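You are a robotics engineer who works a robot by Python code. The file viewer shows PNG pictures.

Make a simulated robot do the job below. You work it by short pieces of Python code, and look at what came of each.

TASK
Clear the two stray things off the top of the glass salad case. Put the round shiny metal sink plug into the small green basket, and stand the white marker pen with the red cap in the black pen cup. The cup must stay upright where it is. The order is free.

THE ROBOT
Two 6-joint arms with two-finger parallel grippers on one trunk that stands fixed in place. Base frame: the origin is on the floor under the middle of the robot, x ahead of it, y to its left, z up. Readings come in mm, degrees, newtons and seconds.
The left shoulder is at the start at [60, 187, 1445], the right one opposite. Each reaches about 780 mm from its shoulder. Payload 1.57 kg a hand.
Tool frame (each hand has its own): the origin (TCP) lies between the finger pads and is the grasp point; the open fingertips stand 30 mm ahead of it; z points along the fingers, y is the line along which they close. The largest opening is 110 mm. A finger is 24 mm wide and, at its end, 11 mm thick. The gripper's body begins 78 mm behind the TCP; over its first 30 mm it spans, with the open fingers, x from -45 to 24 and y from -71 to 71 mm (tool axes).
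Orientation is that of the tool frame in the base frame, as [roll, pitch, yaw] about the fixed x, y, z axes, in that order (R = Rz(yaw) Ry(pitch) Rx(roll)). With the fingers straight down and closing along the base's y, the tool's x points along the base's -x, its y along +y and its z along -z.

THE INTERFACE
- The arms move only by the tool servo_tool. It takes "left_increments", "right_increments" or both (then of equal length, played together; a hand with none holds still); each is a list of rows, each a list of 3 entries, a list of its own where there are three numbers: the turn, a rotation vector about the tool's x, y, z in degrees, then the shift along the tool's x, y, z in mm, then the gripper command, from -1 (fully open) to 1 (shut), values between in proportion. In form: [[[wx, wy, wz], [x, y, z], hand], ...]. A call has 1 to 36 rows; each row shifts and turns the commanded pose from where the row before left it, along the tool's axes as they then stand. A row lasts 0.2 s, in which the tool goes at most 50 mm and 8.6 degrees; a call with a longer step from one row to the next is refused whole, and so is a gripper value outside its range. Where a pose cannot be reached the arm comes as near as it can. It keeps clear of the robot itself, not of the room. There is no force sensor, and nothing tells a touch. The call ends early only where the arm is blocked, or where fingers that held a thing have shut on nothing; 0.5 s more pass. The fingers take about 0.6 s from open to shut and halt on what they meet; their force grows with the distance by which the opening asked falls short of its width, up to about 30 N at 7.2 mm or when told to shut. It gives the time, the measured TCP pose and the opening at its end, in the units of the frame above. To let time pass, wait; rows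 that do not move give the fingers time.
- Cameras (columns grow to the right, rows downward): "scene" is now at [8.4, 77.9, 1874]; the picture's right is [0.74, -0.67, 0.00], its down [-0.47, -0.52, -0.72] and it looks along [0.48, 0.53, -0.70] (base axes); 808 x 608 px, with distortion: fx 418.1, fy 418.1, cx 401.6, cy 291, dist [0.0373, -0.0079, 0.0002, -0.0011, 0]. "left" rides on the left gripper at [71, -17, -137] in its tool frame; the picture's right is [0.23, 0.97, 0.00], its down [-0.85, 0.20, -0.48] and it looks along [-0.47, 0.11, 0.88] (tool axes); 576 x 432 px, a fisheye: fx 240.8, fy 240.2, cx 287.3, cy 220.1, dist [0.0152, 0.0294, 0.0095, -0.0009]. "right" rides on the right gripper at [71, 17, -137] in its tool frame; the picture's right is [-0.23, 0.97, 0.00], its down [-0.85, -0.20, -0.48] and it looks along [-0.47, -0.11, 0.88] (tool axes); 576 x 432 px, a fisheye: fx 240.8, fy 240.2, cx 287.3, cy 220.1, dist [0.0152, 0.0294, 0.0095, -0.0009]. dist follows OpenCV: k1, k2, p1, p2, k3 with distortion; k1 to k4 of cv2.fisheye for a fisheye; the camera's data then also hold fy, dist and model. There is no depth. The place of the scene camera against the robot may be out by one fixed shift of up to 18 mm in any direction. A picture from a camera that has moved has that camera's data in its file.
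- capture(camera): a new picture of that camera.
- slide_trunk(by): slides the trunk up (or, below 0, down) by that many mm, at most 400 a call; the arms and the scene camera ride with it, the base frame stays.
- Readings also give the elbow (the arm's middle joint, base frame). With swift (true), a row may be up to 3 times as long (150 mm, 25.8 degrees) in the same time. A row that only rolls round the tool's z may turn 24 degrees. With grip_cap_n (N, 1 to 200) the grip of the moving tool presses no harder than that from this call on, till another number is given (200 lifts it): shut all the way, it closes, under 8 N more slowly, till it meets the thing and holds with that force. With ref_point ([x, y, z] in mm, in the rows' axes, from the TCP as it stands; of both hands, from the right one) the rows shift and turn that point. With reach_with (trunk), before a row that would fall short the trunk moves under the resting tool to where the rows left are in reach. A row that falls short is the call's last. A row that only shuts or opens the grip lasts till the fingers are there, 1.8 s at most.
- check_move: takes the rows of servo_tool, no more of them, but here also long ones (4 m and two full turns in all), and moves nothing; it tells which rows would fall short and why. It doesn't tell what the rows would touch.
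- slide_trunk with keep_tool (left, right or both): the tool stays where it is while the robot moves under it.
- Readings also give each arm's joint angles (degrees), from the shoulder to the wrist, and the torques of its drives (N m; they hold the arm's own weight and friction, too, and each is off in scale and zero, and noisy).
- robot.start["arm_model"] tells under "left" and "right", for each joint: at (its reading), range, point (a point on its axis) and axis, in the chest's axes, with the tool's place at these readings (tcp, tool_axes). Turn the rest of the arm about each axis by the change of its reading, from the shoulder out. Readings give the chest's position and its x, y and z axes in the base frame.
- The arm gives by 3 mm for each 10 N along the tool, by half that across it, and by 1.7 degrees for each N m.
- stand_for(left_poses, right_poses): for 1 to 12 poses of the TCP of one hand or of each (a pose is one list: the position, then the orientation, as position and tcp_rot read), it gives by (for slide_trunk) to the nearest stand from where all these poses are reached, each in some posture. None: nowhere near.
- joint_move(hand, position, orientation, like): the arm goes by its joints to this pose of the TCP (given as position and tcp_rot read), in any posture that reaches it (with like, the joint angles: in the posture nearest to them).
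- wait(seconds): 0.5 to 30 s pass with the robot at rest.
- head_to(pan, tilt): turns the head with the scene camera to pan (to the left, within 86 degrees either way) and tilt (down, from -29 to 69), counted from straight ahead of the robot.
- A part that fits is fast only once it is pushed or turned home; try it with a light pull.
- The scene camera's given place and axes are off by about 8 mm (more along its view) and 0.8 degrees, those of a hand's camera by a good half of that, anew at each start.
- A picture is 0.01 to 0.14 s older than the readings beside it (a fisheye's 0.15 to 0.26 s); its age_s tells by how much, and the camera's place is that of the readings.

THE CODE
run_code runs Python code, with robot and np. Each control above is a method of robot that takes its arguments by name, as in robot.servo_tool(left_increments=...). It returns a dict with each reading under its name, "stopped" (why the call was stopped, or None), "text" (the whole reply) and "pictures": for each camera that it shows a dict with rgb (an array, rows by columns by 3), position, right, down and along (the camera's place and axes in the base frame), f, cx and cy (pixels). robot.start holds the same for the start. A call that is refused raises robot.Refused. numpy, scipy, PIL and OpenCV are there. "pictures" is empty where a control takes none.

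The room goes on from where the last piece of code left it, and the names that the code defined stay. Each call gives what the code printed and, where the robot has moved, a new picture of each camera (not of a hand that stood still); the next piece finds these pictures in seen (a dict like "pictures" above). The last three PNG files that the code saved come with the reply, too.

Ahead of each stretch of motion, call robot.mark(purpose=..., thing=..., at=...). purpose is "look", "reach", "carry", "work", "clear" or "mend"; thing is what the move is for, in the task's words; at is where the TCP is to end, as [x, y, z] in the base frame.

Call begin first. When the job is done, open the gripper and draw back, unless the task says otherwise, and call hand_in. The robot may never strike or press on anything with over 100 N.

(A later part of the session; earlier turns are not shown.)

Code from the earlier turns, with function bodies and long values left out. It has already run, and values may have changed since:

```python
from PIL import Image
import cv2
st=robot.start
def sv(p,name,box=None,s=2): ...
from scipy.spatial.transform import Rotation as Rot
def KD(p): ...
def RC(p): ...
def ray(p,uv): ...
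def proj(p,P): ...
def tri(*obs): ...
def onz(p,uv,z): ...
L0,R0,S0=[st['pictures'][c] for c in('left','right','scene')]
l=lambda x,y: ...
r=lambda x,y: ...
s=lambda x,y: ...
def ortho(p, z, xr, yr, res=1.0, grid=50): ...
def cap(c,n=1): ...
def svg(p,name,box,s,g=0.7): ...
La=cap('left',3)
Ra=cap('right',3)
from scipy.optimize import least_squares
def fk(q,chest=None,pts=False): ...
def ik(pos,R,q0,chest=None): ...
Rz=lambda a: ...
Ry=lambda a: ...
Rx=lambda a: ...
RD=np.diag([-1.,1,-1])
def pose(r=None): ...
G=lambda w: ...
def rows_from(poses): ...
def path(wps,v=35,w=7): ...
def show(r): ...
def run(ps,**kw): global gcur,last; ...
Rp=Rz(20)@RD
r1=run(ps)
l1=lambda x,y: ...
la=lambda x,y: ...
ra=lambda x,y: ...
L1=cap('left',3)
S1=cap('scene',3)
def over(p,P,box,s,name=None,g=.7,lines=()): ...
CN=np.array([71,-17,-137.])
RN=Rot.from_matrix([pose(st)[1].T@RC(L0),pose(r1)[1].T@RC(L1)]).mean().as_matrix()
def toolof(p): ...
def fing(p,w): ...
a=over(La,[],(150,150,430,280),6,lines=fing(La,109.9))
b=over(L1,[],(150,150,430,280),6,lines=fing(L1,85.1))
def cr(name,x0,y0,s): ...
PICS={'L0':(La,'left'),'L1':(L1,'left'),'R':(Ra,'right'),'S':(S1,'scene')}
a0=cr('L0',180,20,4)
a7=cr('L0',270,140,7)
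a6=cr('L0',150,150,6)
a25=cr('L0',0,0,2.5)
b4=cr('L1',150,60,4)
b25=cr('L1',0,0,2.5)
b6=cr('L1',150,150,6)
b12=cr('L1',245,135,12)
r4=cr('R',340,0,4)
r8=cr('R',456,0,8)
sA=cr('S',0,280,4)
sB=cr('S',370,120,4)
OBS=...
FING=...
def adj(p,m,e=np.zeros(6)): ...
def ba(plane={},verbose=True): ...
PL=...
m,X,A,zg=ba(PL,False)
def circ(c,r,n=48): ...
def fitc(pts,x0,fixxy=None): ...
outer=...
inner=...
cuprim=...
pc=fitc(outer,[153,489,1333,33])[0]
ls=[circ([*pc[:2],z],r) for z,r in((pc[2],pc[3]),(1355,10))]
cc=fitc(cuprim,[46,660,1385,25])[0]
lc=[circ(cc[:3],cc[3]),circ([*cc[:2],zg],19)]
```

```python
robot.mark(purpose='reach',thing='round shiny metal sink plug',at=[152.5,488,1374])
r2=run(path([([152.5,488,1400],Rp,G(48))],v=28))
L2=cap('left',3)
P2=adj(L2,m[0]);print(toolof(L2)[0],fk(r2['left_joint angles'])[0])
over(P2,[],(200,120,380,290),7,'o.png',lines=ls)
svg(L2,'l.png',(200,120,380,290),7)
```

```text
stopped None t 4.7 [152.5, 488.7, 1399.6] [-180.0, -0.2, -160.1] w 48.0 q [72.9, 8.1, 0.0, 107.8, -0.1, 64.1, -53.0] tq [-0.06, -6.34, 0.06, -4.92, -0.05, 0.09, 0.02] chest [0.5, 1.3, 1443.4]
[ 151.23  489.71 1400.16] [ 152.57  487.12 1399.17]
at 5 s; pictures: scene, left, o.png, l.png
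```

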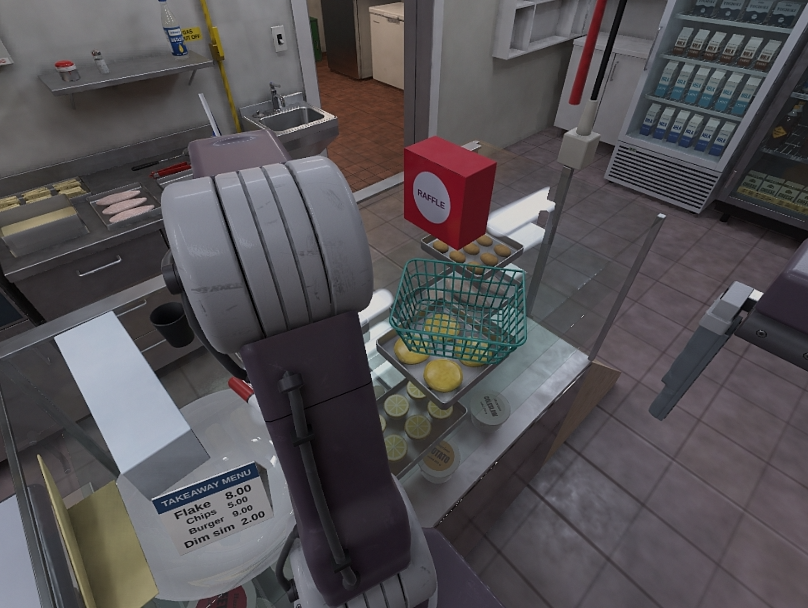

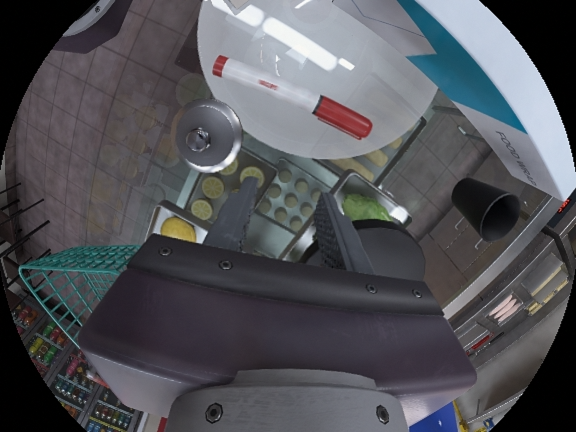

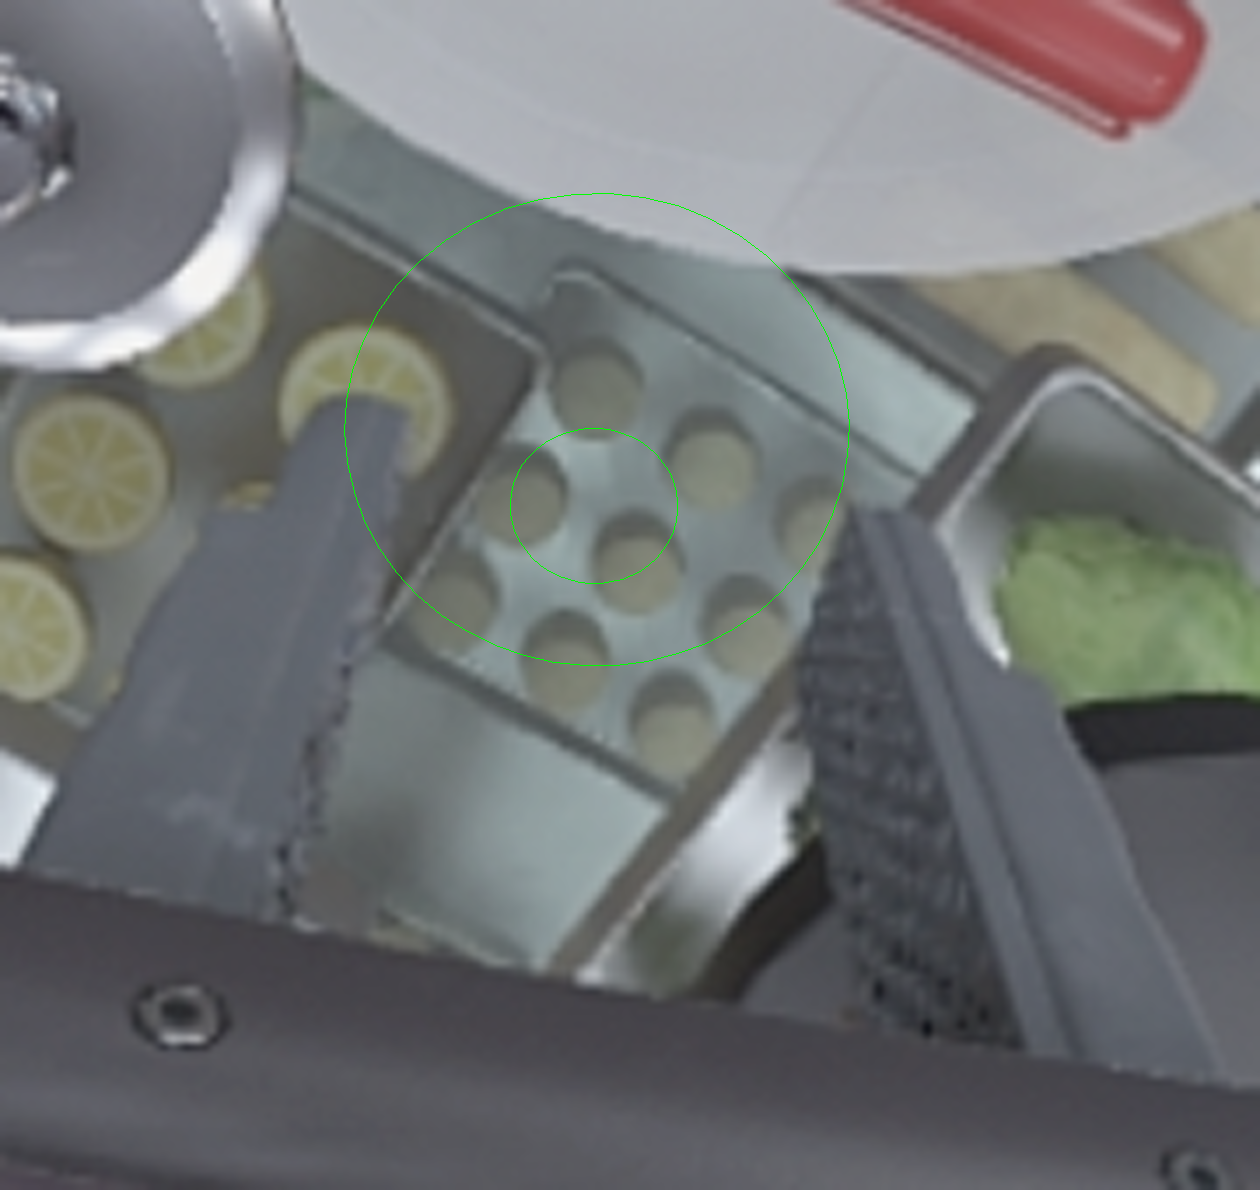

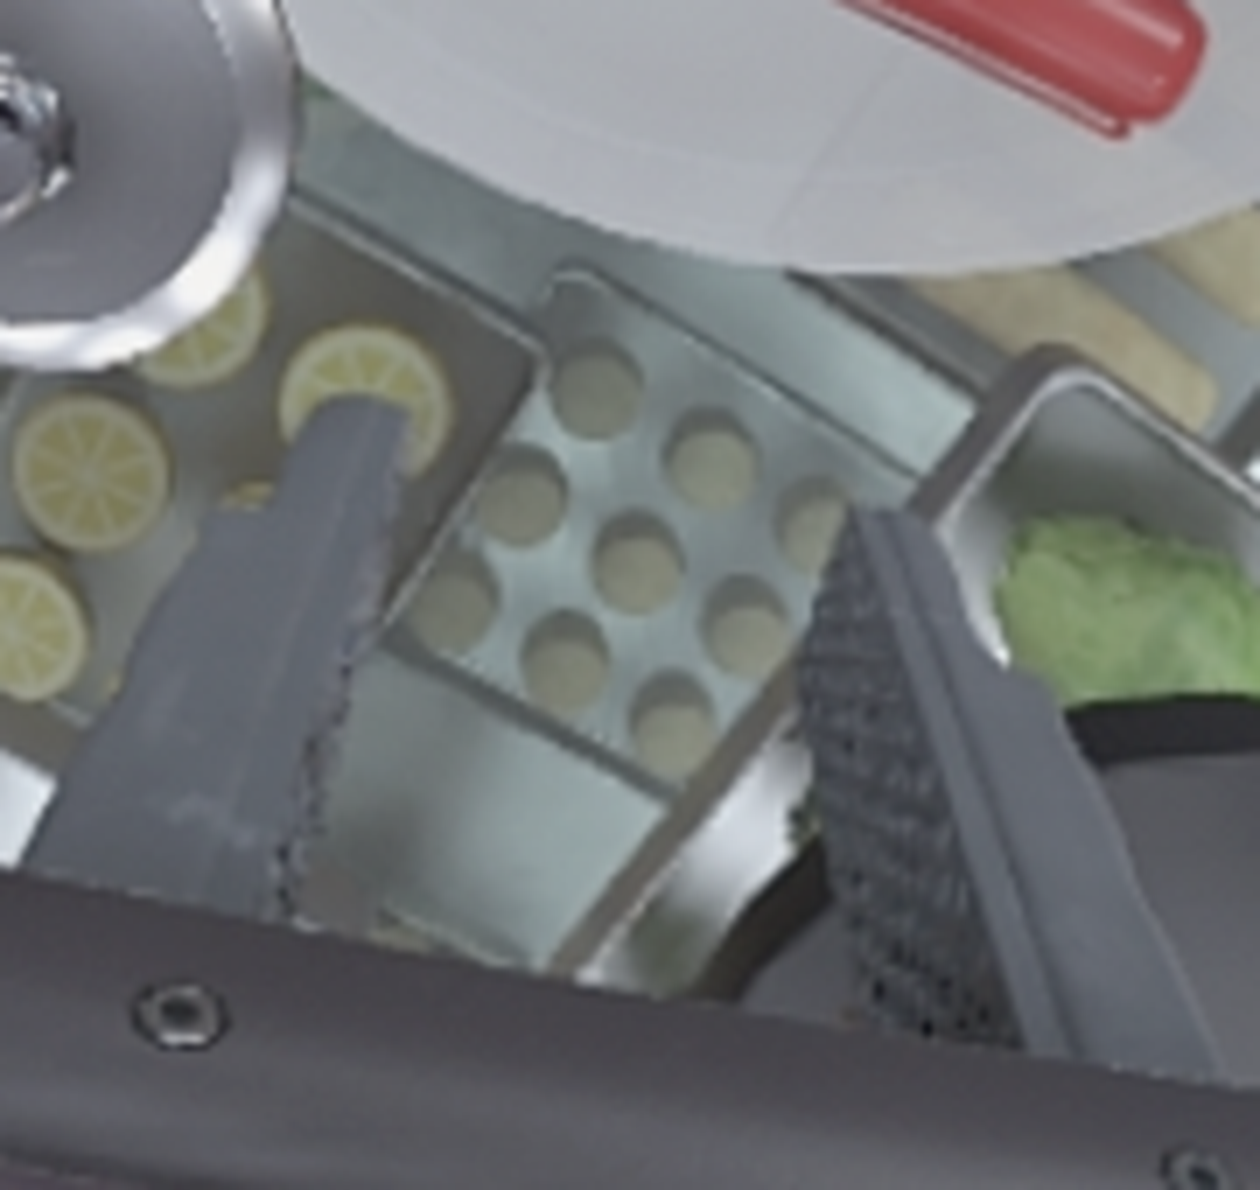

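```python
L2b=cap('left',3);S2=cap('scene',3);R2=cap('right',3)
print(np.abs(L2b['rgb'].astype(int)-L2['rgb'])[95:180,165:250].mean())
svg(L2b,'l.png',(150,35,390,195),6)
svg(R2,'r.png',(456,0,576,130),8)
a=over(S2,[],(130,280,290,420),6);b=over(L2b,[],(440,155,540,260),8)
Image.fromarray(np.hstack([a,b])).save('s.png')
```

```text
5.74961937716263
at 5 s; pictures: l.png, r.png, s.png
```

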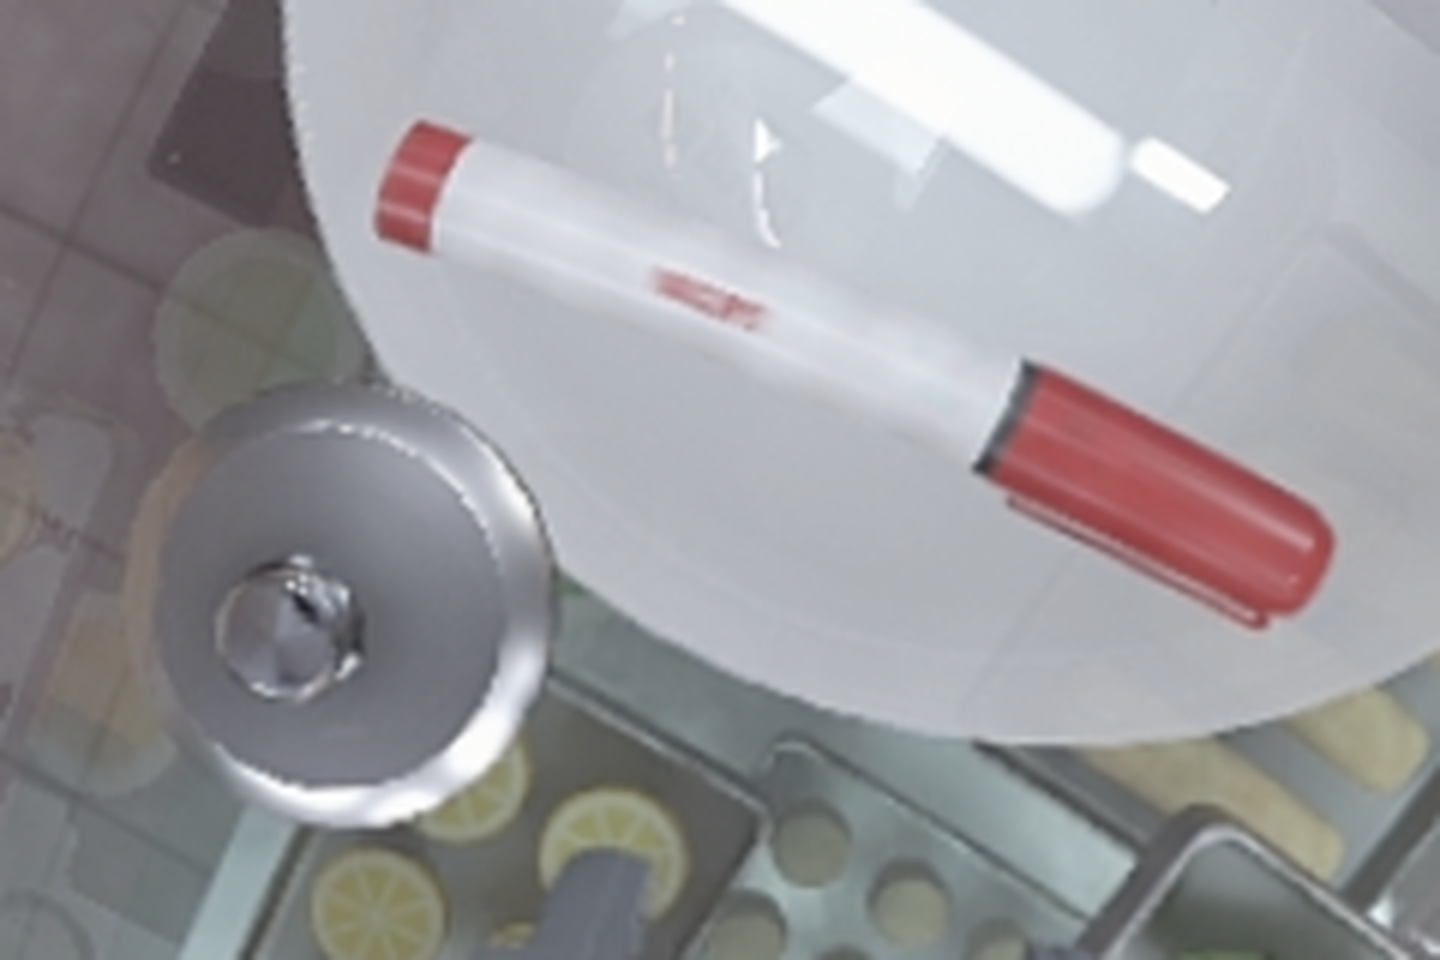

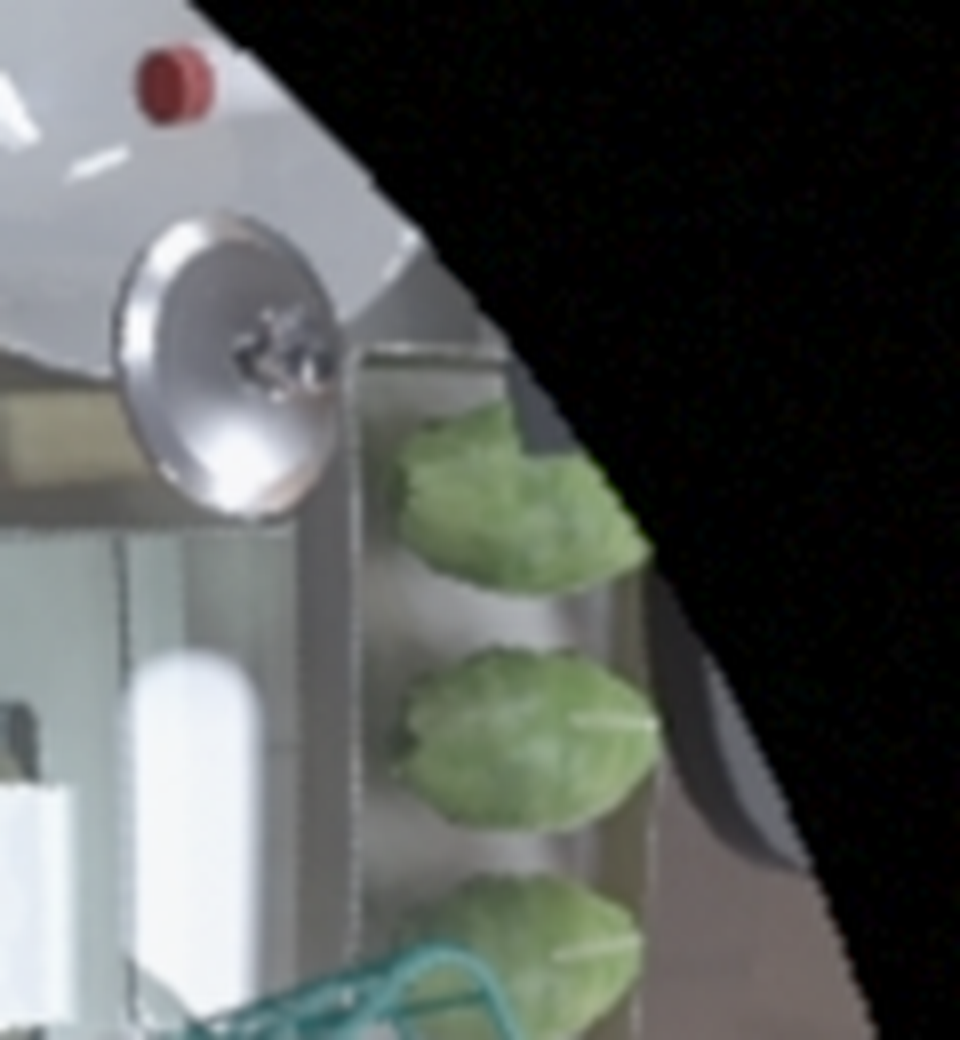

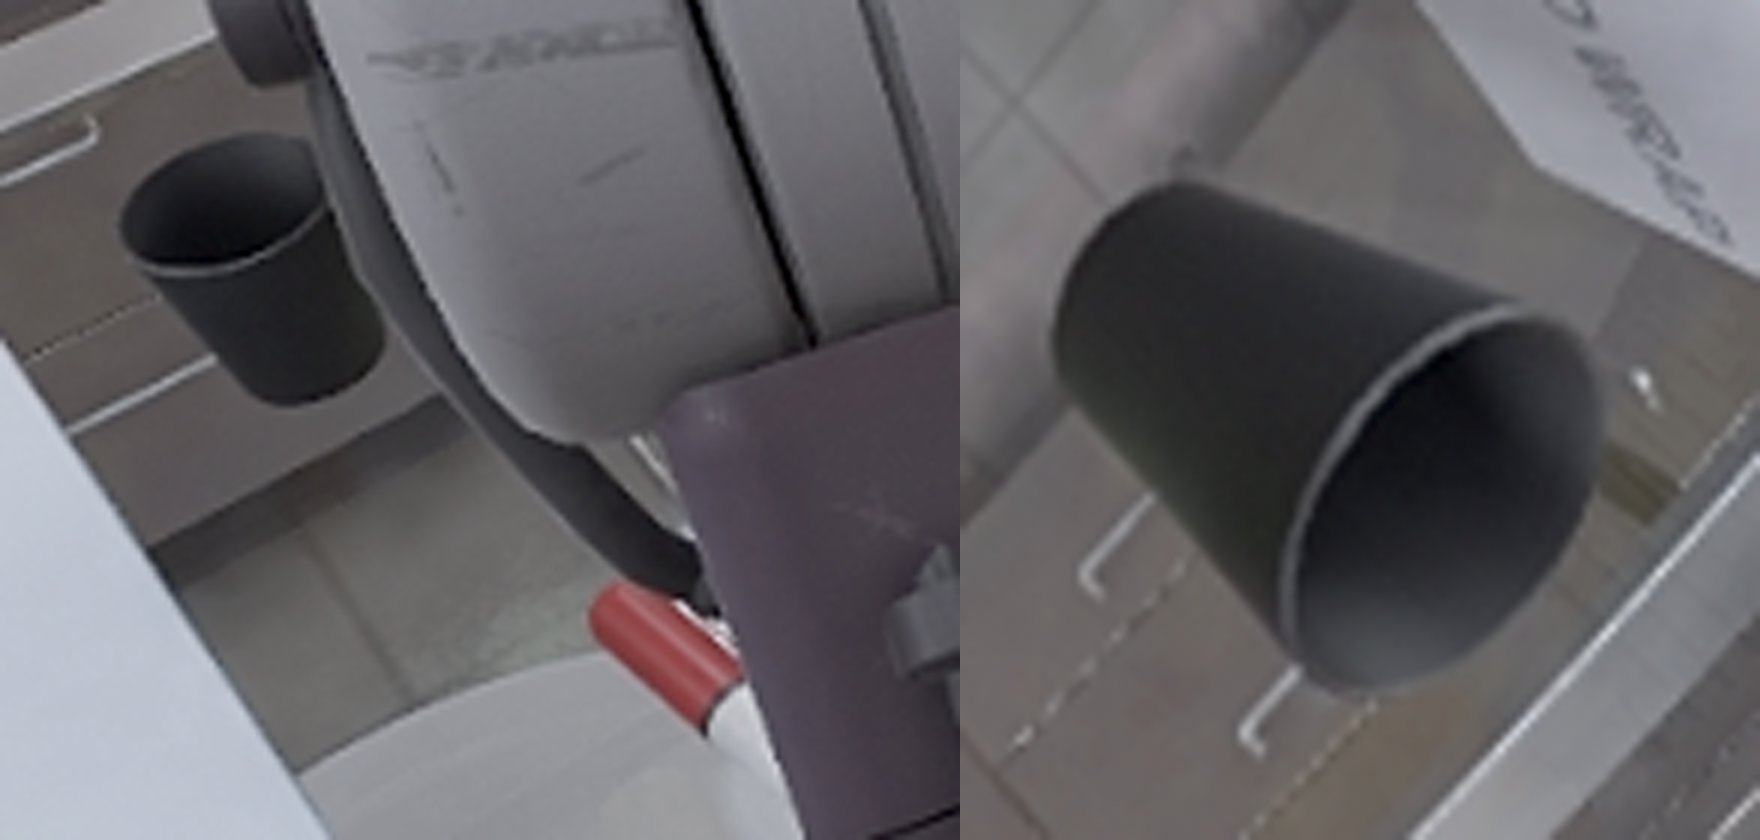

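```python
PICS['L2']=(L2b,'left');PICS['R2']=(R2,'right');PICS['S2']=(S2,'scene')
c6=cr('L2',150,35,6);c7=cr('L2',200,120,7);c8=cr('L2',440,155,8);q8=cr('R2',456,0,8);t6=cr('S2',130,280,6)
OBS['tail']+=[c6(420,186),q8(175,86)]
OBS['join']+=[c6(1008,418),t6(724,706)]
OBS['tip']+=[c6(1314,572),t6(603,600)]
OBS['lem11']+=[c6(378,915)]
OBS['cuptop']+=[c8(1442-960,501),t6(229,204)]
OBS['knob2']=[c6(279,636),q8(296,355)]
OBS['plug2']=[c6(340,605),q8(229,367)]
FING+=[((12,-24,30),c7(408,405)),((12,24,30),c7(855,507))]
m,X,A,zg=ba(PL)
outer=[c6(125,590),c6(556,580),c6(340,383),c6(350,828),c6(205,770),c6(490,762),c6(500,452),c6(195,440),q8(117,345),q8(343,390),q8(210,212),q8(250,521),q8(148,465),q8(315,480),q8(145,250),q8(300,265)]
pc=fitc(outer,[153,400,1333,33]);print(pc);pc=pc[0]
inner=[c6(158,620),c6(503,610),c6(330,428),c6(340,791),c6(220,750),c6(450,740),c6(455,480),c6(205,480),q8(155,350),q8(218,243),q8(185,445)]
print(fitc(inner,[153,400,1338,27]))
print('knob',fitc([c6(217,635),c6(285,702),c6(275,568),c6(340,640),c6(235,680),c6(238,587),q8(335,358),q8(300,402),q8(290,305)],[153,400,1353,10]))
cuprim=[a7(920,250),a7(1101,225),a7(1035,144),a7(990,340),a7(950,183),a7(1070,300),b4(1150,570),b4(1284,530),b4(1238,477),b4(1196,629),b4(1178,507),b4(1258,597),t6(120,225),t6(200,276),t6(260,132),t6(290,245),t6(165,163),c8(1281-960,590),c8(1606-960,420),c8(1520-960,305),c8(1365-960,696),c8(1360-960,400),c8(1530-960,610)]
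cc=fitc(cuprim,[46,660,1385,25]);print('cup',cc);cc=cc[0]
cb=[c8(1054-960,340),c8(1170-960,182),c8(1090-960,245),t6(290,407),t6(350,385),t6(385,340),t6(250,392),b4(1076,495),b4(1128,436),b4(1092,455),a7(846,175),a7(910,106),a7(865,127)]
print('cup bottom',fitc(cb,[46,660,1330,20]))
```

```text
cost 161.53130454321936 glass 1331.5426324898583 2.4629101330977115
[[ 1.21  0.44 -4.09 -0.14 -0.06  0.12]
 [ 0.18 -3.5   8.84  0.1  -0.12 -0.21]
 [ 2.55  4.31 13.88  0.76 -0.32 -0.1 ]]
[[ 0.11 -0.05  0.28 -0.04 -0.15  0.05]
 [ 0.25  0.4   0.65  0.01 -0.07 -0.06]
 [ 0.05  0.06 -0.23 -0.   -0.01 -0.01]
 [-0.09  0.2  -0.06  0.04  0.02 -0.  ]
 [-0.33 -0.37 -0.61 -0.01  0.38  0.01]
 [-0.11 -0.04 -0.01 -0.01  0.02  0.01]
 [ 0.12 -0.2  -0.   -0.03 -0.03  0.01]]
boxNR [  -2.1  433.4 1404.7] [1.  0.9 2.4] [0.7, 0.1, 0.3]
boxFR [ -12.1  699.2 1406.4] [1.4 2.8 3. ] [0.3, 0.2, 0.1]
boxFL [ -85.7  698.6 1404.3] [1.7 2.6 2.9] [0.3, 0.1, 0.2]
boxNL [ -75.6  429.7 1406.8] [1.2 1.3 2.6] [0.3, 0.2]
boxNRbot [  -3.   433.1 1331.7] [1.1 1.1 2.6] [0.1, 0.1]
menubot [  42.8  371.4 1332. ] [1.2 1.1 2.6] [0.2, 0.1]
menuTR [  34.   344.2 1410.6] [1.1 1.1 2.7] [0.1, 0.1]
menuTL [ -59.9  377.4 1415.1] [1.2 1.2 2.6] [0.1, 0.1]
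yel1 [ -99.5  330.8 1333. ] [1.5 1.5 2.7] [0.3, 0.1]
yel2 [ -99.5  484.9 1333.2] [1.4 1.5 2.7] [0.2, 0.1]
lem11 [ 278.6  403.7 1025.2] [2.9 2.1 6.7] [1.1, 0.8, 0.6, 25.6]
lem21 [ 346.6  403.7 1023.1] [3.4 2.4 6.8] [0.2, 0.5, 0.5]
lem22 [ 346.9  473.7 1022.8] [3.3 2.4 6.4] [0.2, 0.3, 0.3, 0.2]
yround [ 403.1  394.8 1166.6] [3.3 2.1 4.9] [0.2, 0.3, 0.4]
tail [  91.   387.9 1340.3] [1.1 1.  2.5] [0.1, 0.2, 0.4, 0.3, 0.0]
join [  77.1  471.2 1341.5] [1.  0.9 2.6] [0.3, 0.7, 0.3, 0.6]
tip [  68.7  518.8 1341.4] [1.  1.1 2.6] [0.5, 0.6, 0.4, 0.1]
plug [ 153.6  488.9 1330.2] [ 3.5  2.  10.8] [0.3, 0.2]
knob [ 155.3  489.7 1347.9] [ 3.6  2.  10.5] [0.2, 0.1]
rod [ 203.2  565.6 1342.6] [4.8 4.1 9.7] [0.1, 0.0]
cuptop [  47.3  656.5 1390.1] [1.2 2.3 2.6] [0.6, 0.5, 0.3, 0.4]
raf1 [ 556.9  677.9 1331.3] [4.1 4.1 2.7] [0.6, 0.5]
raf2 [ 557.7  516.2 1331.8] [3.9 3.2 2.6] [0.4, 0.3]
raf3 [ 559.1  516.7 1492.6] [5.5 5.5 3.7] [0.2, 0.1]
raf4 [ 633.8  509.1 1499.2] [7.  6.2 4. ] [0.1, 0.0]
raf5 [ 644.3  515.9 1331.7] [4.8 3.7 2.7] [0.9, 0.5]
led [-385.6 1774.4  774.9] [15.3 45.5 31.9] [0.0, 0.0]
knob2 [ 151.1  403.7 1353.6] [1.3 1.  2.6] [0.1, 0.2]
plug2 [ 150.1  404.7 1331. ] [1.4 1.  2.8] [0.1, 0.3]
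(array([ 151. ,  404.4, 1332.4,   34. ]), np.float64(1.2))
(array([ 150.4,  404.4, 1337.3,   26.9]), np.float64(0.6))
knob (array([ 150.7,  404.2, 1354.8,    9.4]), np.float64(1.2))
cup (array([  47.6,  656.9, 1391.2,   25.1]), np.float64(3.1))
cup bottom (array([  47.6,  657.3, 1330.3,   17.9]), np.float64(1.6))
at 5 s; pictures: none, as the robot has not moved
```

```python
OBS['lem11'].pop()
CN=np.mean([pose(rr)[1].T@(p['position']-pose(rr)[0]) for p,rr in((L0,st),(L1,r1),(L2,r2))],0);print(CN)
m,X,A,zg=ba(PL,False);print(zg,m[0])
kn=fitc([c6(217,635),c6(285,702),c6(275,568),c6(340,640),c6(235,680),c6(238,587),q8(335,358),q8(300,402),q8(290,305)],[153,400,1353,10])[0];print(kn,fitc(inner,[153,400,1338,27]))
tg=[kn[0],kn[1],zg+12+30]
ps=path([([151.5,450,1406],Rp,G(48)),([kn[0],kn[1]+2,1397],Rp,G(48)),(tg,Rp,G(48))],v=22)
print(robot.check_move(left_increments=rows_from(ps))['text'],tg)
robot.mark(purpose='reach',thing='round shiny metal sink plug',at=[float(a) for a in tg])
r3=run(ps)
L3=cap('left',3);R3=cap('right',3)
svg(L3,'l.png',(200,120,380,290),6);svg(R3,'r.png',(456,0,576,130),7)
```

```text
[  72.61  -15.31 -137.33]
1330.0885305273057 [-0.32  0.91 -3.39 -0.27 -0.18  0.09]
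[ 153.5  402.6 1354.     9.5] (array([ 153.3,  402.9, 1336.6,   27. ]), np.float64(0.6))
every row is in reach [np.float64(153.5), np.float64(402.6), np.float64(1372.0885305273057)]
stopped None t 6.6 [152.7, 402.3, 1371.9] [-180.0, -0.1, -160.1] w 47.9 q [66.4, -5.0, 0.0, 130.0, -0.1, 54.9, -46.4] tq [0.63, -2.85, 0.04, -3.65, -0.07, 0.33, -0.05] chest [0.1, 0.8, 1443.5]
at 7 s; pictures: scene, left, l.png, r.png
```

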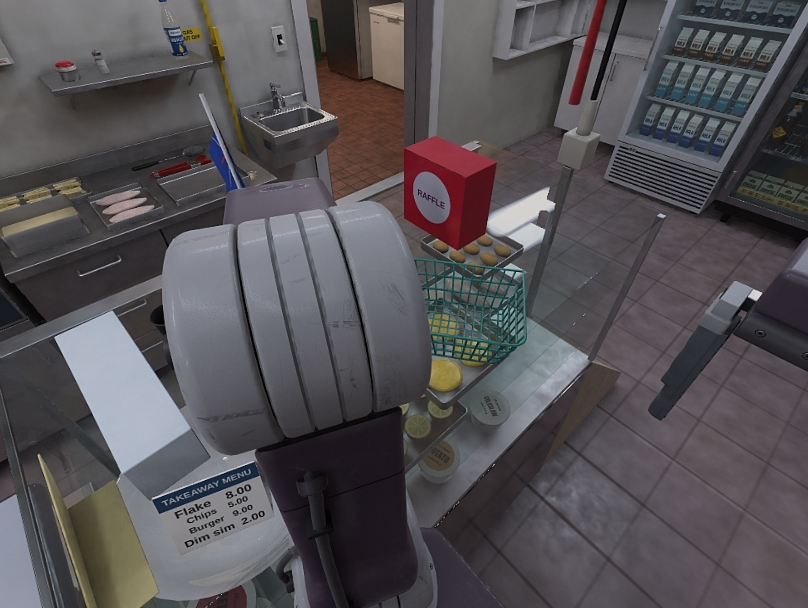

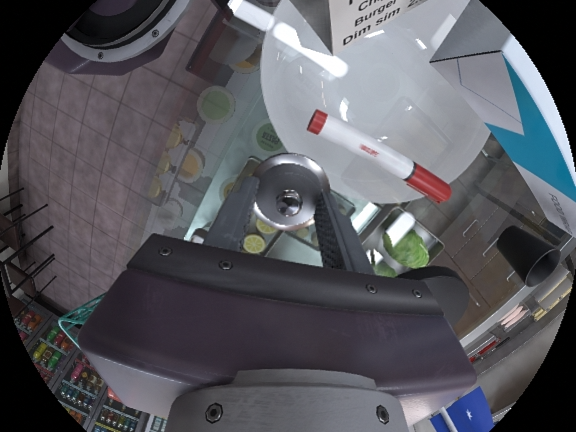

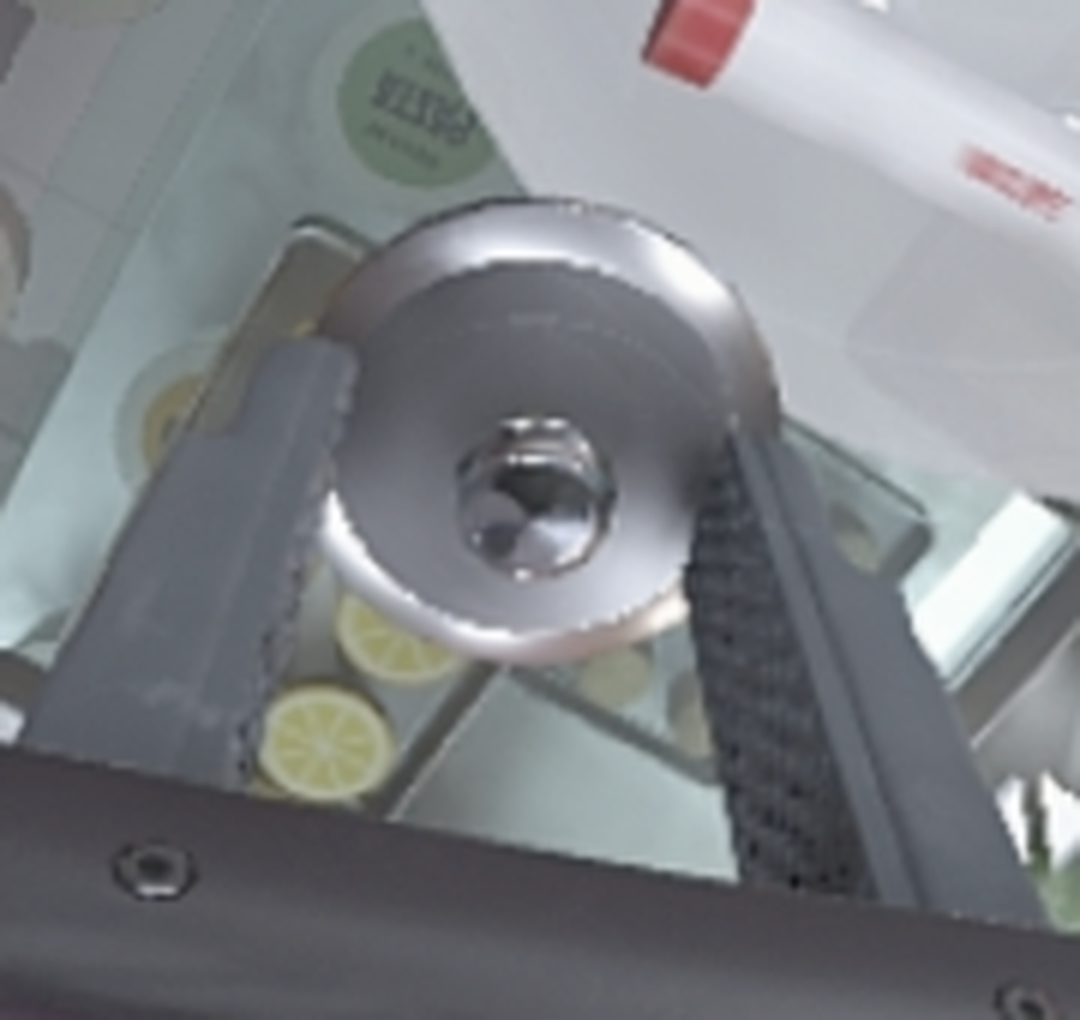

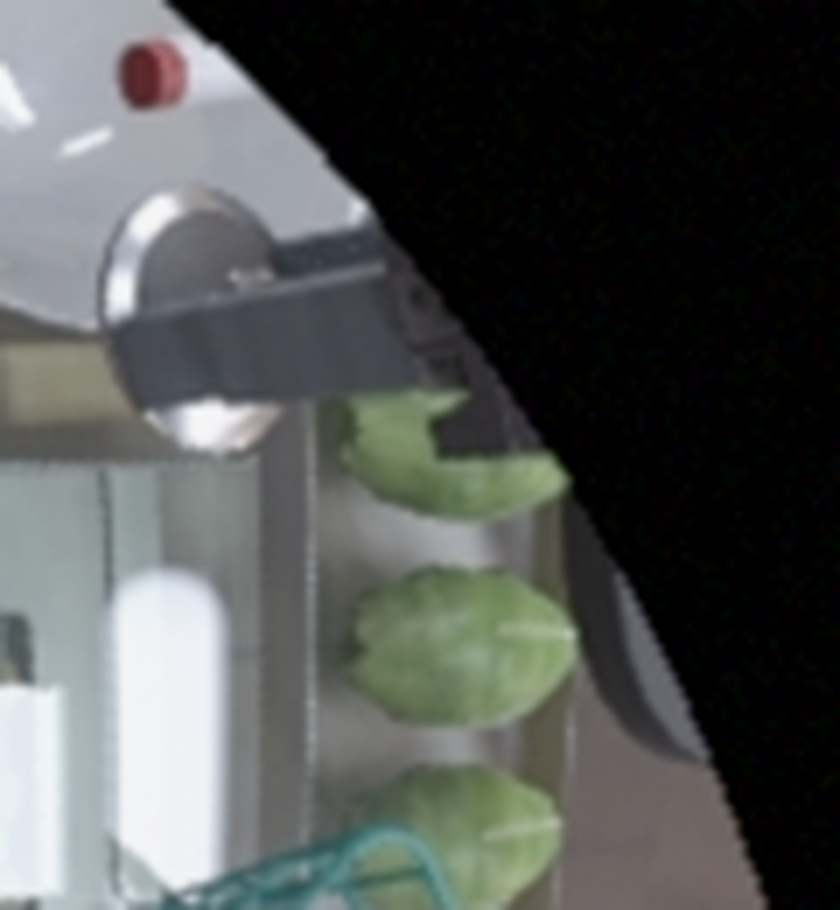

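```python
P,R=pose()
r4_=run([(P+[0,0,1.5],R,G(40)),(P+[0,0,1.5],R,1.0)])
L4=cap('left',2);svg(L4,'l.png',(200,120,380,290),5)
bk=[(sB(84,815),r4(693,475)),(sB(160,562),r4(786,720)),(sB(613,606),r4(537,975)),(sB(616,890),r4(405,785))]
BK=np.array([tri(*[(A[n],uv) for n,uv in o])[0] for o in bk]);print(BK,[tri(*[(A[n],uv) for n,uv in o])[1] for o in bk],BK.mean(0))
print([onz(A['S'],sB(*u)[1],1333) for u in((160,920),(205,752),(545,785),(510,973))])
print(tri((A['S'],sB(616,890)[1]),(A['R'],r4(405,785)[1]),(A['L1'],b25(157,613)[1]),(A['L2'],(21,268))))
```

```text
stopped None t 7.3 [152.5, 402.4, 1372.4] [-179.9, -0.1, -160.1] w 19.3 q [66.6, -5.0, 0.0, 129.9, 0.0, 55.1, -46.7] tq [0.59, -4.53, -0.04, -4.37, 0.01, -0.01, -0.05] chest [0.5, 0.9, 1443.4]
[[ 279.2  397.6 1406.1]
 [ 404.1  491.2 1402.9]
 [ 511.2  335.  1414.1]
 [ 394.7  246.7 1406.9]] [[1.2, 1.2], [0.6, 0.6], [0.6, 0.6], [0.5, 0.5]] [ 397.3   367.62 1407.5 ]
[array([ 308.4,  386.6, 1333. ]), array([ 387. ,  442.4, 1333. ]), array([ 482.4,  329.7, 1333. ]), array([ 391.8,  276.6, 1333. ])]
(array([ 394.6,  246.8, 1403.2]), [3.0, 1.9, 2.5, 2.5])
at 7 s; pictures: scene, left, l.png
```

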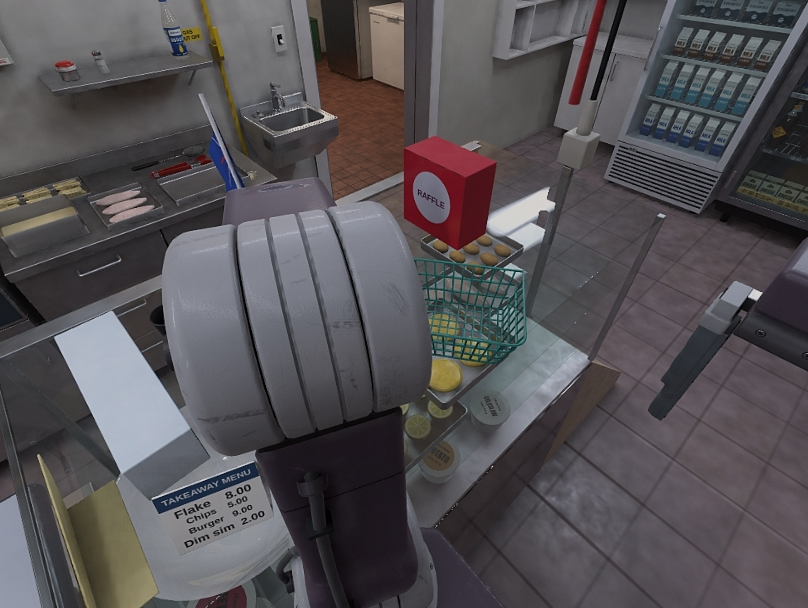

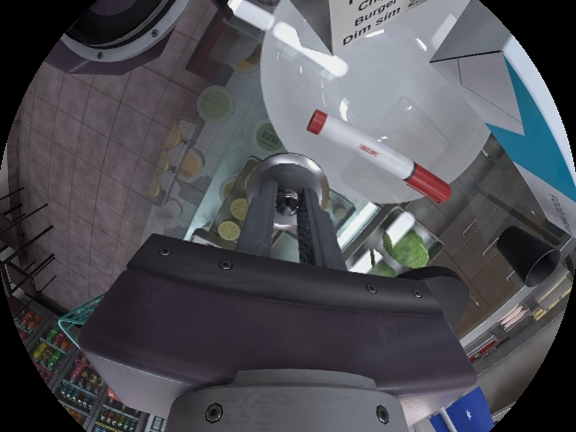

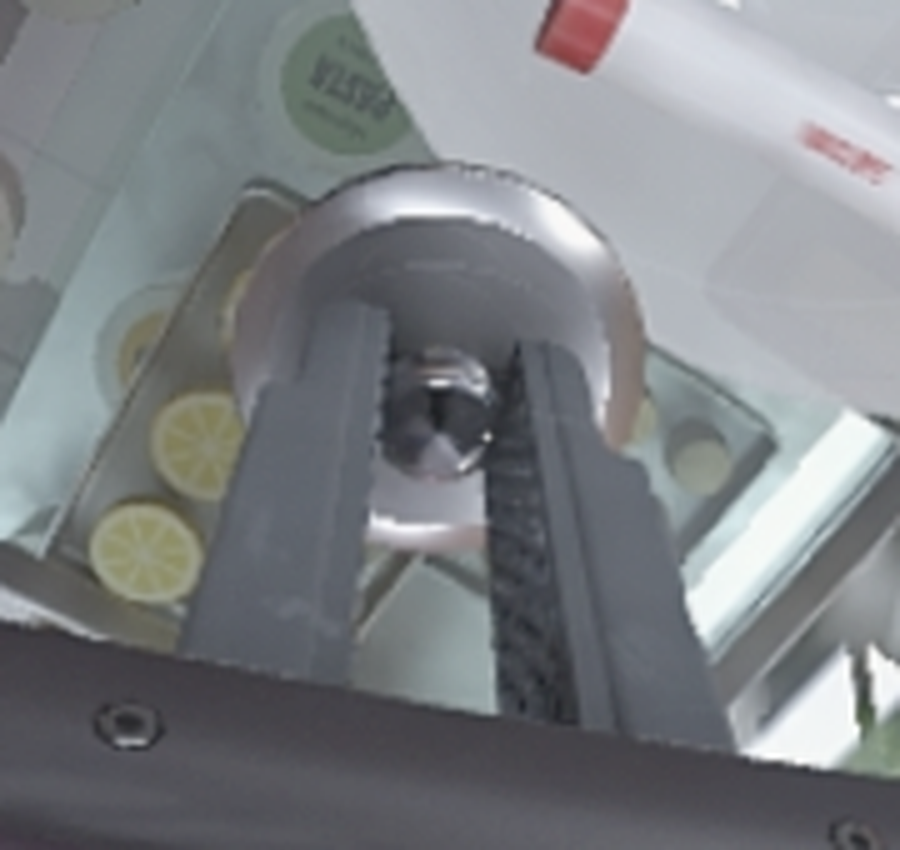

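```python
Rb=Rz(40)@RD
ps=path([([158,401,1430],Rp,1),([235,389,1482],Rz(26)@RD,1),([350,370,1482],Rz(37)@RD,1),([394,364,1462],Rb,1)],v=36)
print(robot.check_move(left_increments=rows_from(ps))['text'],len(ps))
robot.mark(purpose='carry',thing='round shiny metal sink plug',at=[394,364,1377])
r5=run(ps)
L5=cap('left',3);S5=cap('scene',3);R5=cap('right',3)
svg(L5,'l.png',(120,40,460,295),4);svg(S5,'s.png',(120,60,440,480),3)
```

```text
every row is in reach 10
stopped None t 10.4 [394.9, 365.9, 1461.7] [-179.9, 0.2, -140.0] w 19.3 q [27.8, 18.6, 0.0, 78.8, 0.0, 82.4, 12.1] tq [0.39, -9.13, -0.01, -4.95, -0.03, 0.08, -0.04] chest [0.8, 1.4, 1445.2]
at 10 s; pictures: scene, left, l.png, s.png
```

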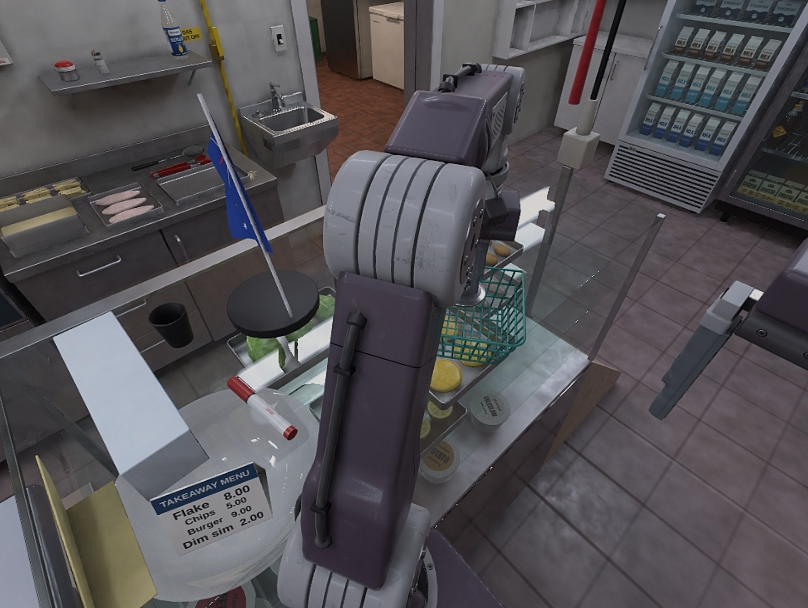

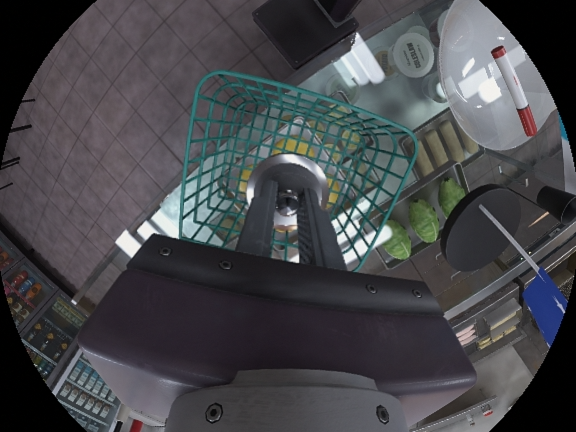

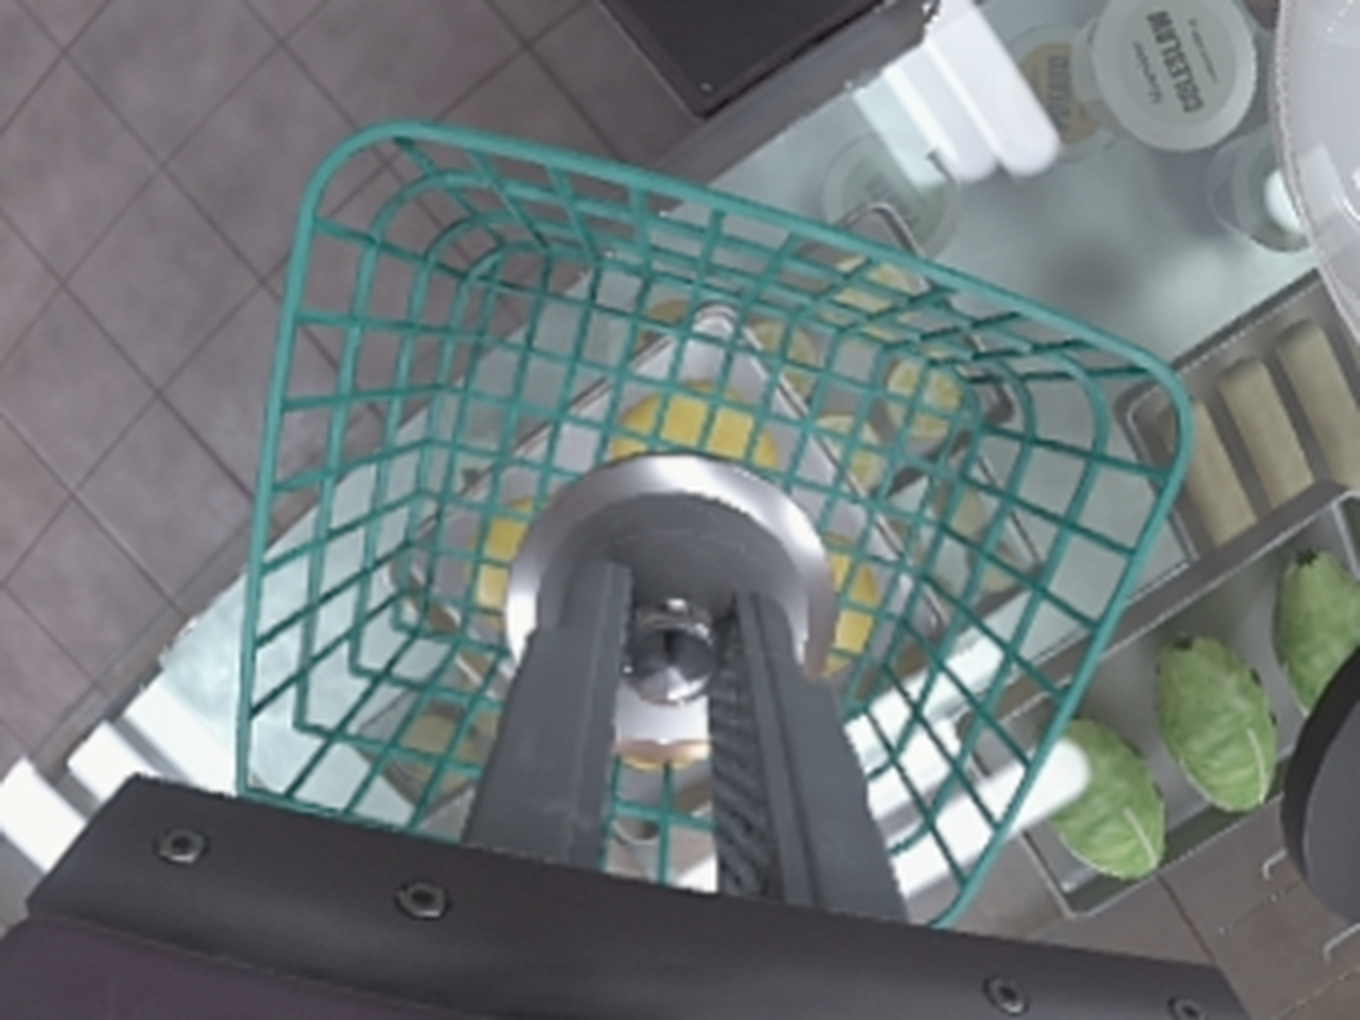

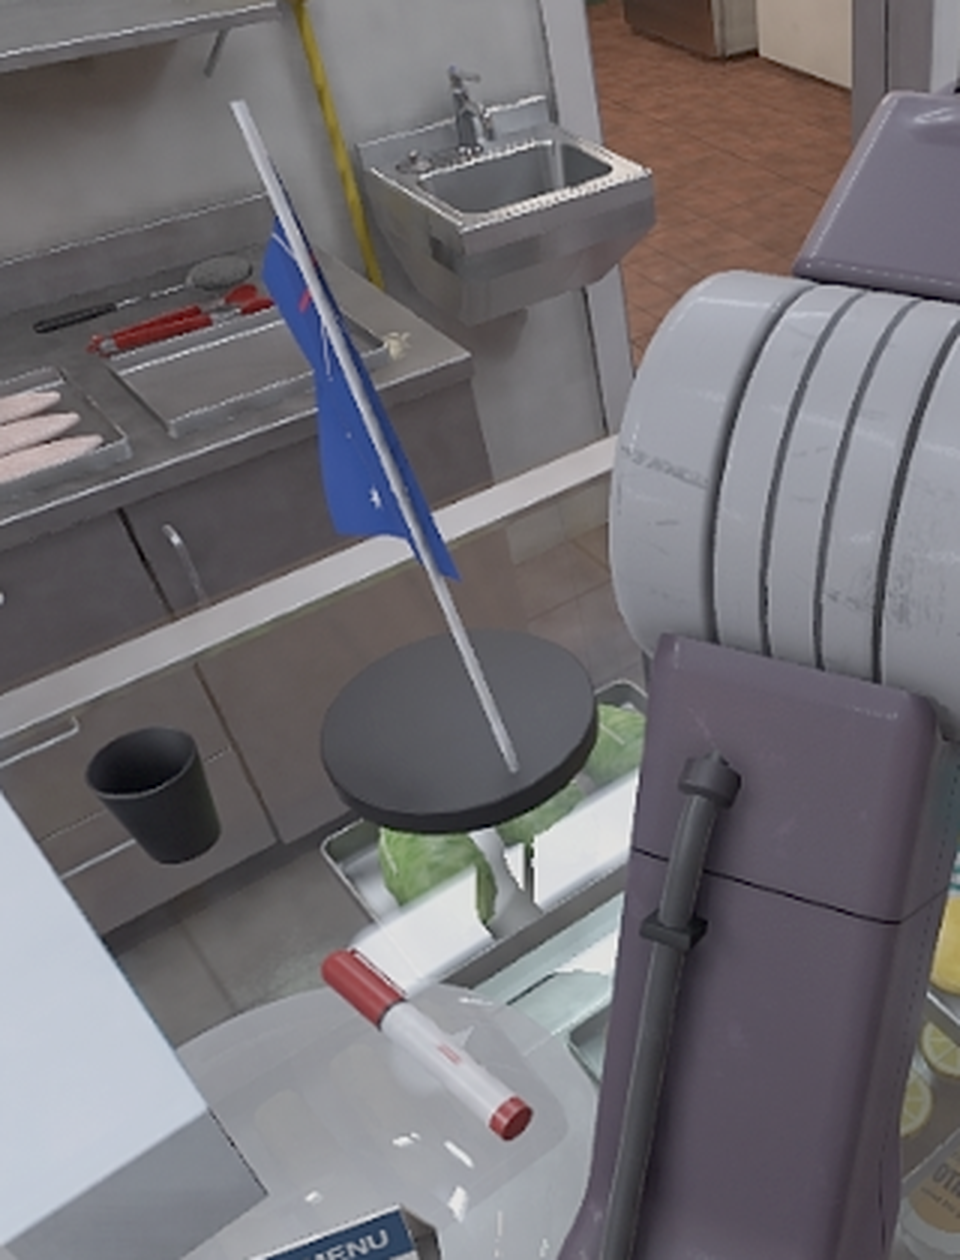

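```python
A['L5']=adj(L5,m[0]);A['S5']=adj(S5,m[2])
e4=cr('L5',120,40,4);u3=cr('S5',120,60,3)
T=lambda *o:tri(*[(A[n],uv) for n,uv in o])
f1=T(e4(485,270),sB(510,973));f2=T(e4(965,398),sB(160,920));print(f1,f2)
print([onz(A['L5'],e4(*u)[1],1335) for u in((485,270),(965,398),(415,622))])
assert max(f1[0][2],f2[0][2])<1345
P,R=pose()
r6=run(path([([395,363,1392],Rb,1)],v=30)+[([395,363,1382],Rb,1),([395,363,1376.5],Rb,1)])
L6=cap('left',2);svg(L6,'l.png',(120,40,460,295),4);R6=cap('right',2);svg(R6,'r.png',(416,90,576,250),6)
```

```text
(array([ 397.1,  279.1, 1325.9]), [0.2, 0.2]) (array([ 309.5,  388.4, 1330.8]), [0.4, 0.4])
[array([ 395.6,  279.8, 1335. ]), array([ 309.9,  387.5, 1335. ]), array([ 481.4,  345.7, 1335. ])]
stopped None t 11.9 [394.8, 363.2, 1376.3] [180.0, -0.1, -139.6] w 19.3 q [27.5, 21.3, 0.0, 94.3, 0.0, 64.3, 12.8] tq [0.14, -9.33, 0.03, -4.68, -0.07, -0.01, 0.02] chest [0.5, 1.2, 1445.2]
at 12 s; pictures: scene, left, l.png, r.png
```

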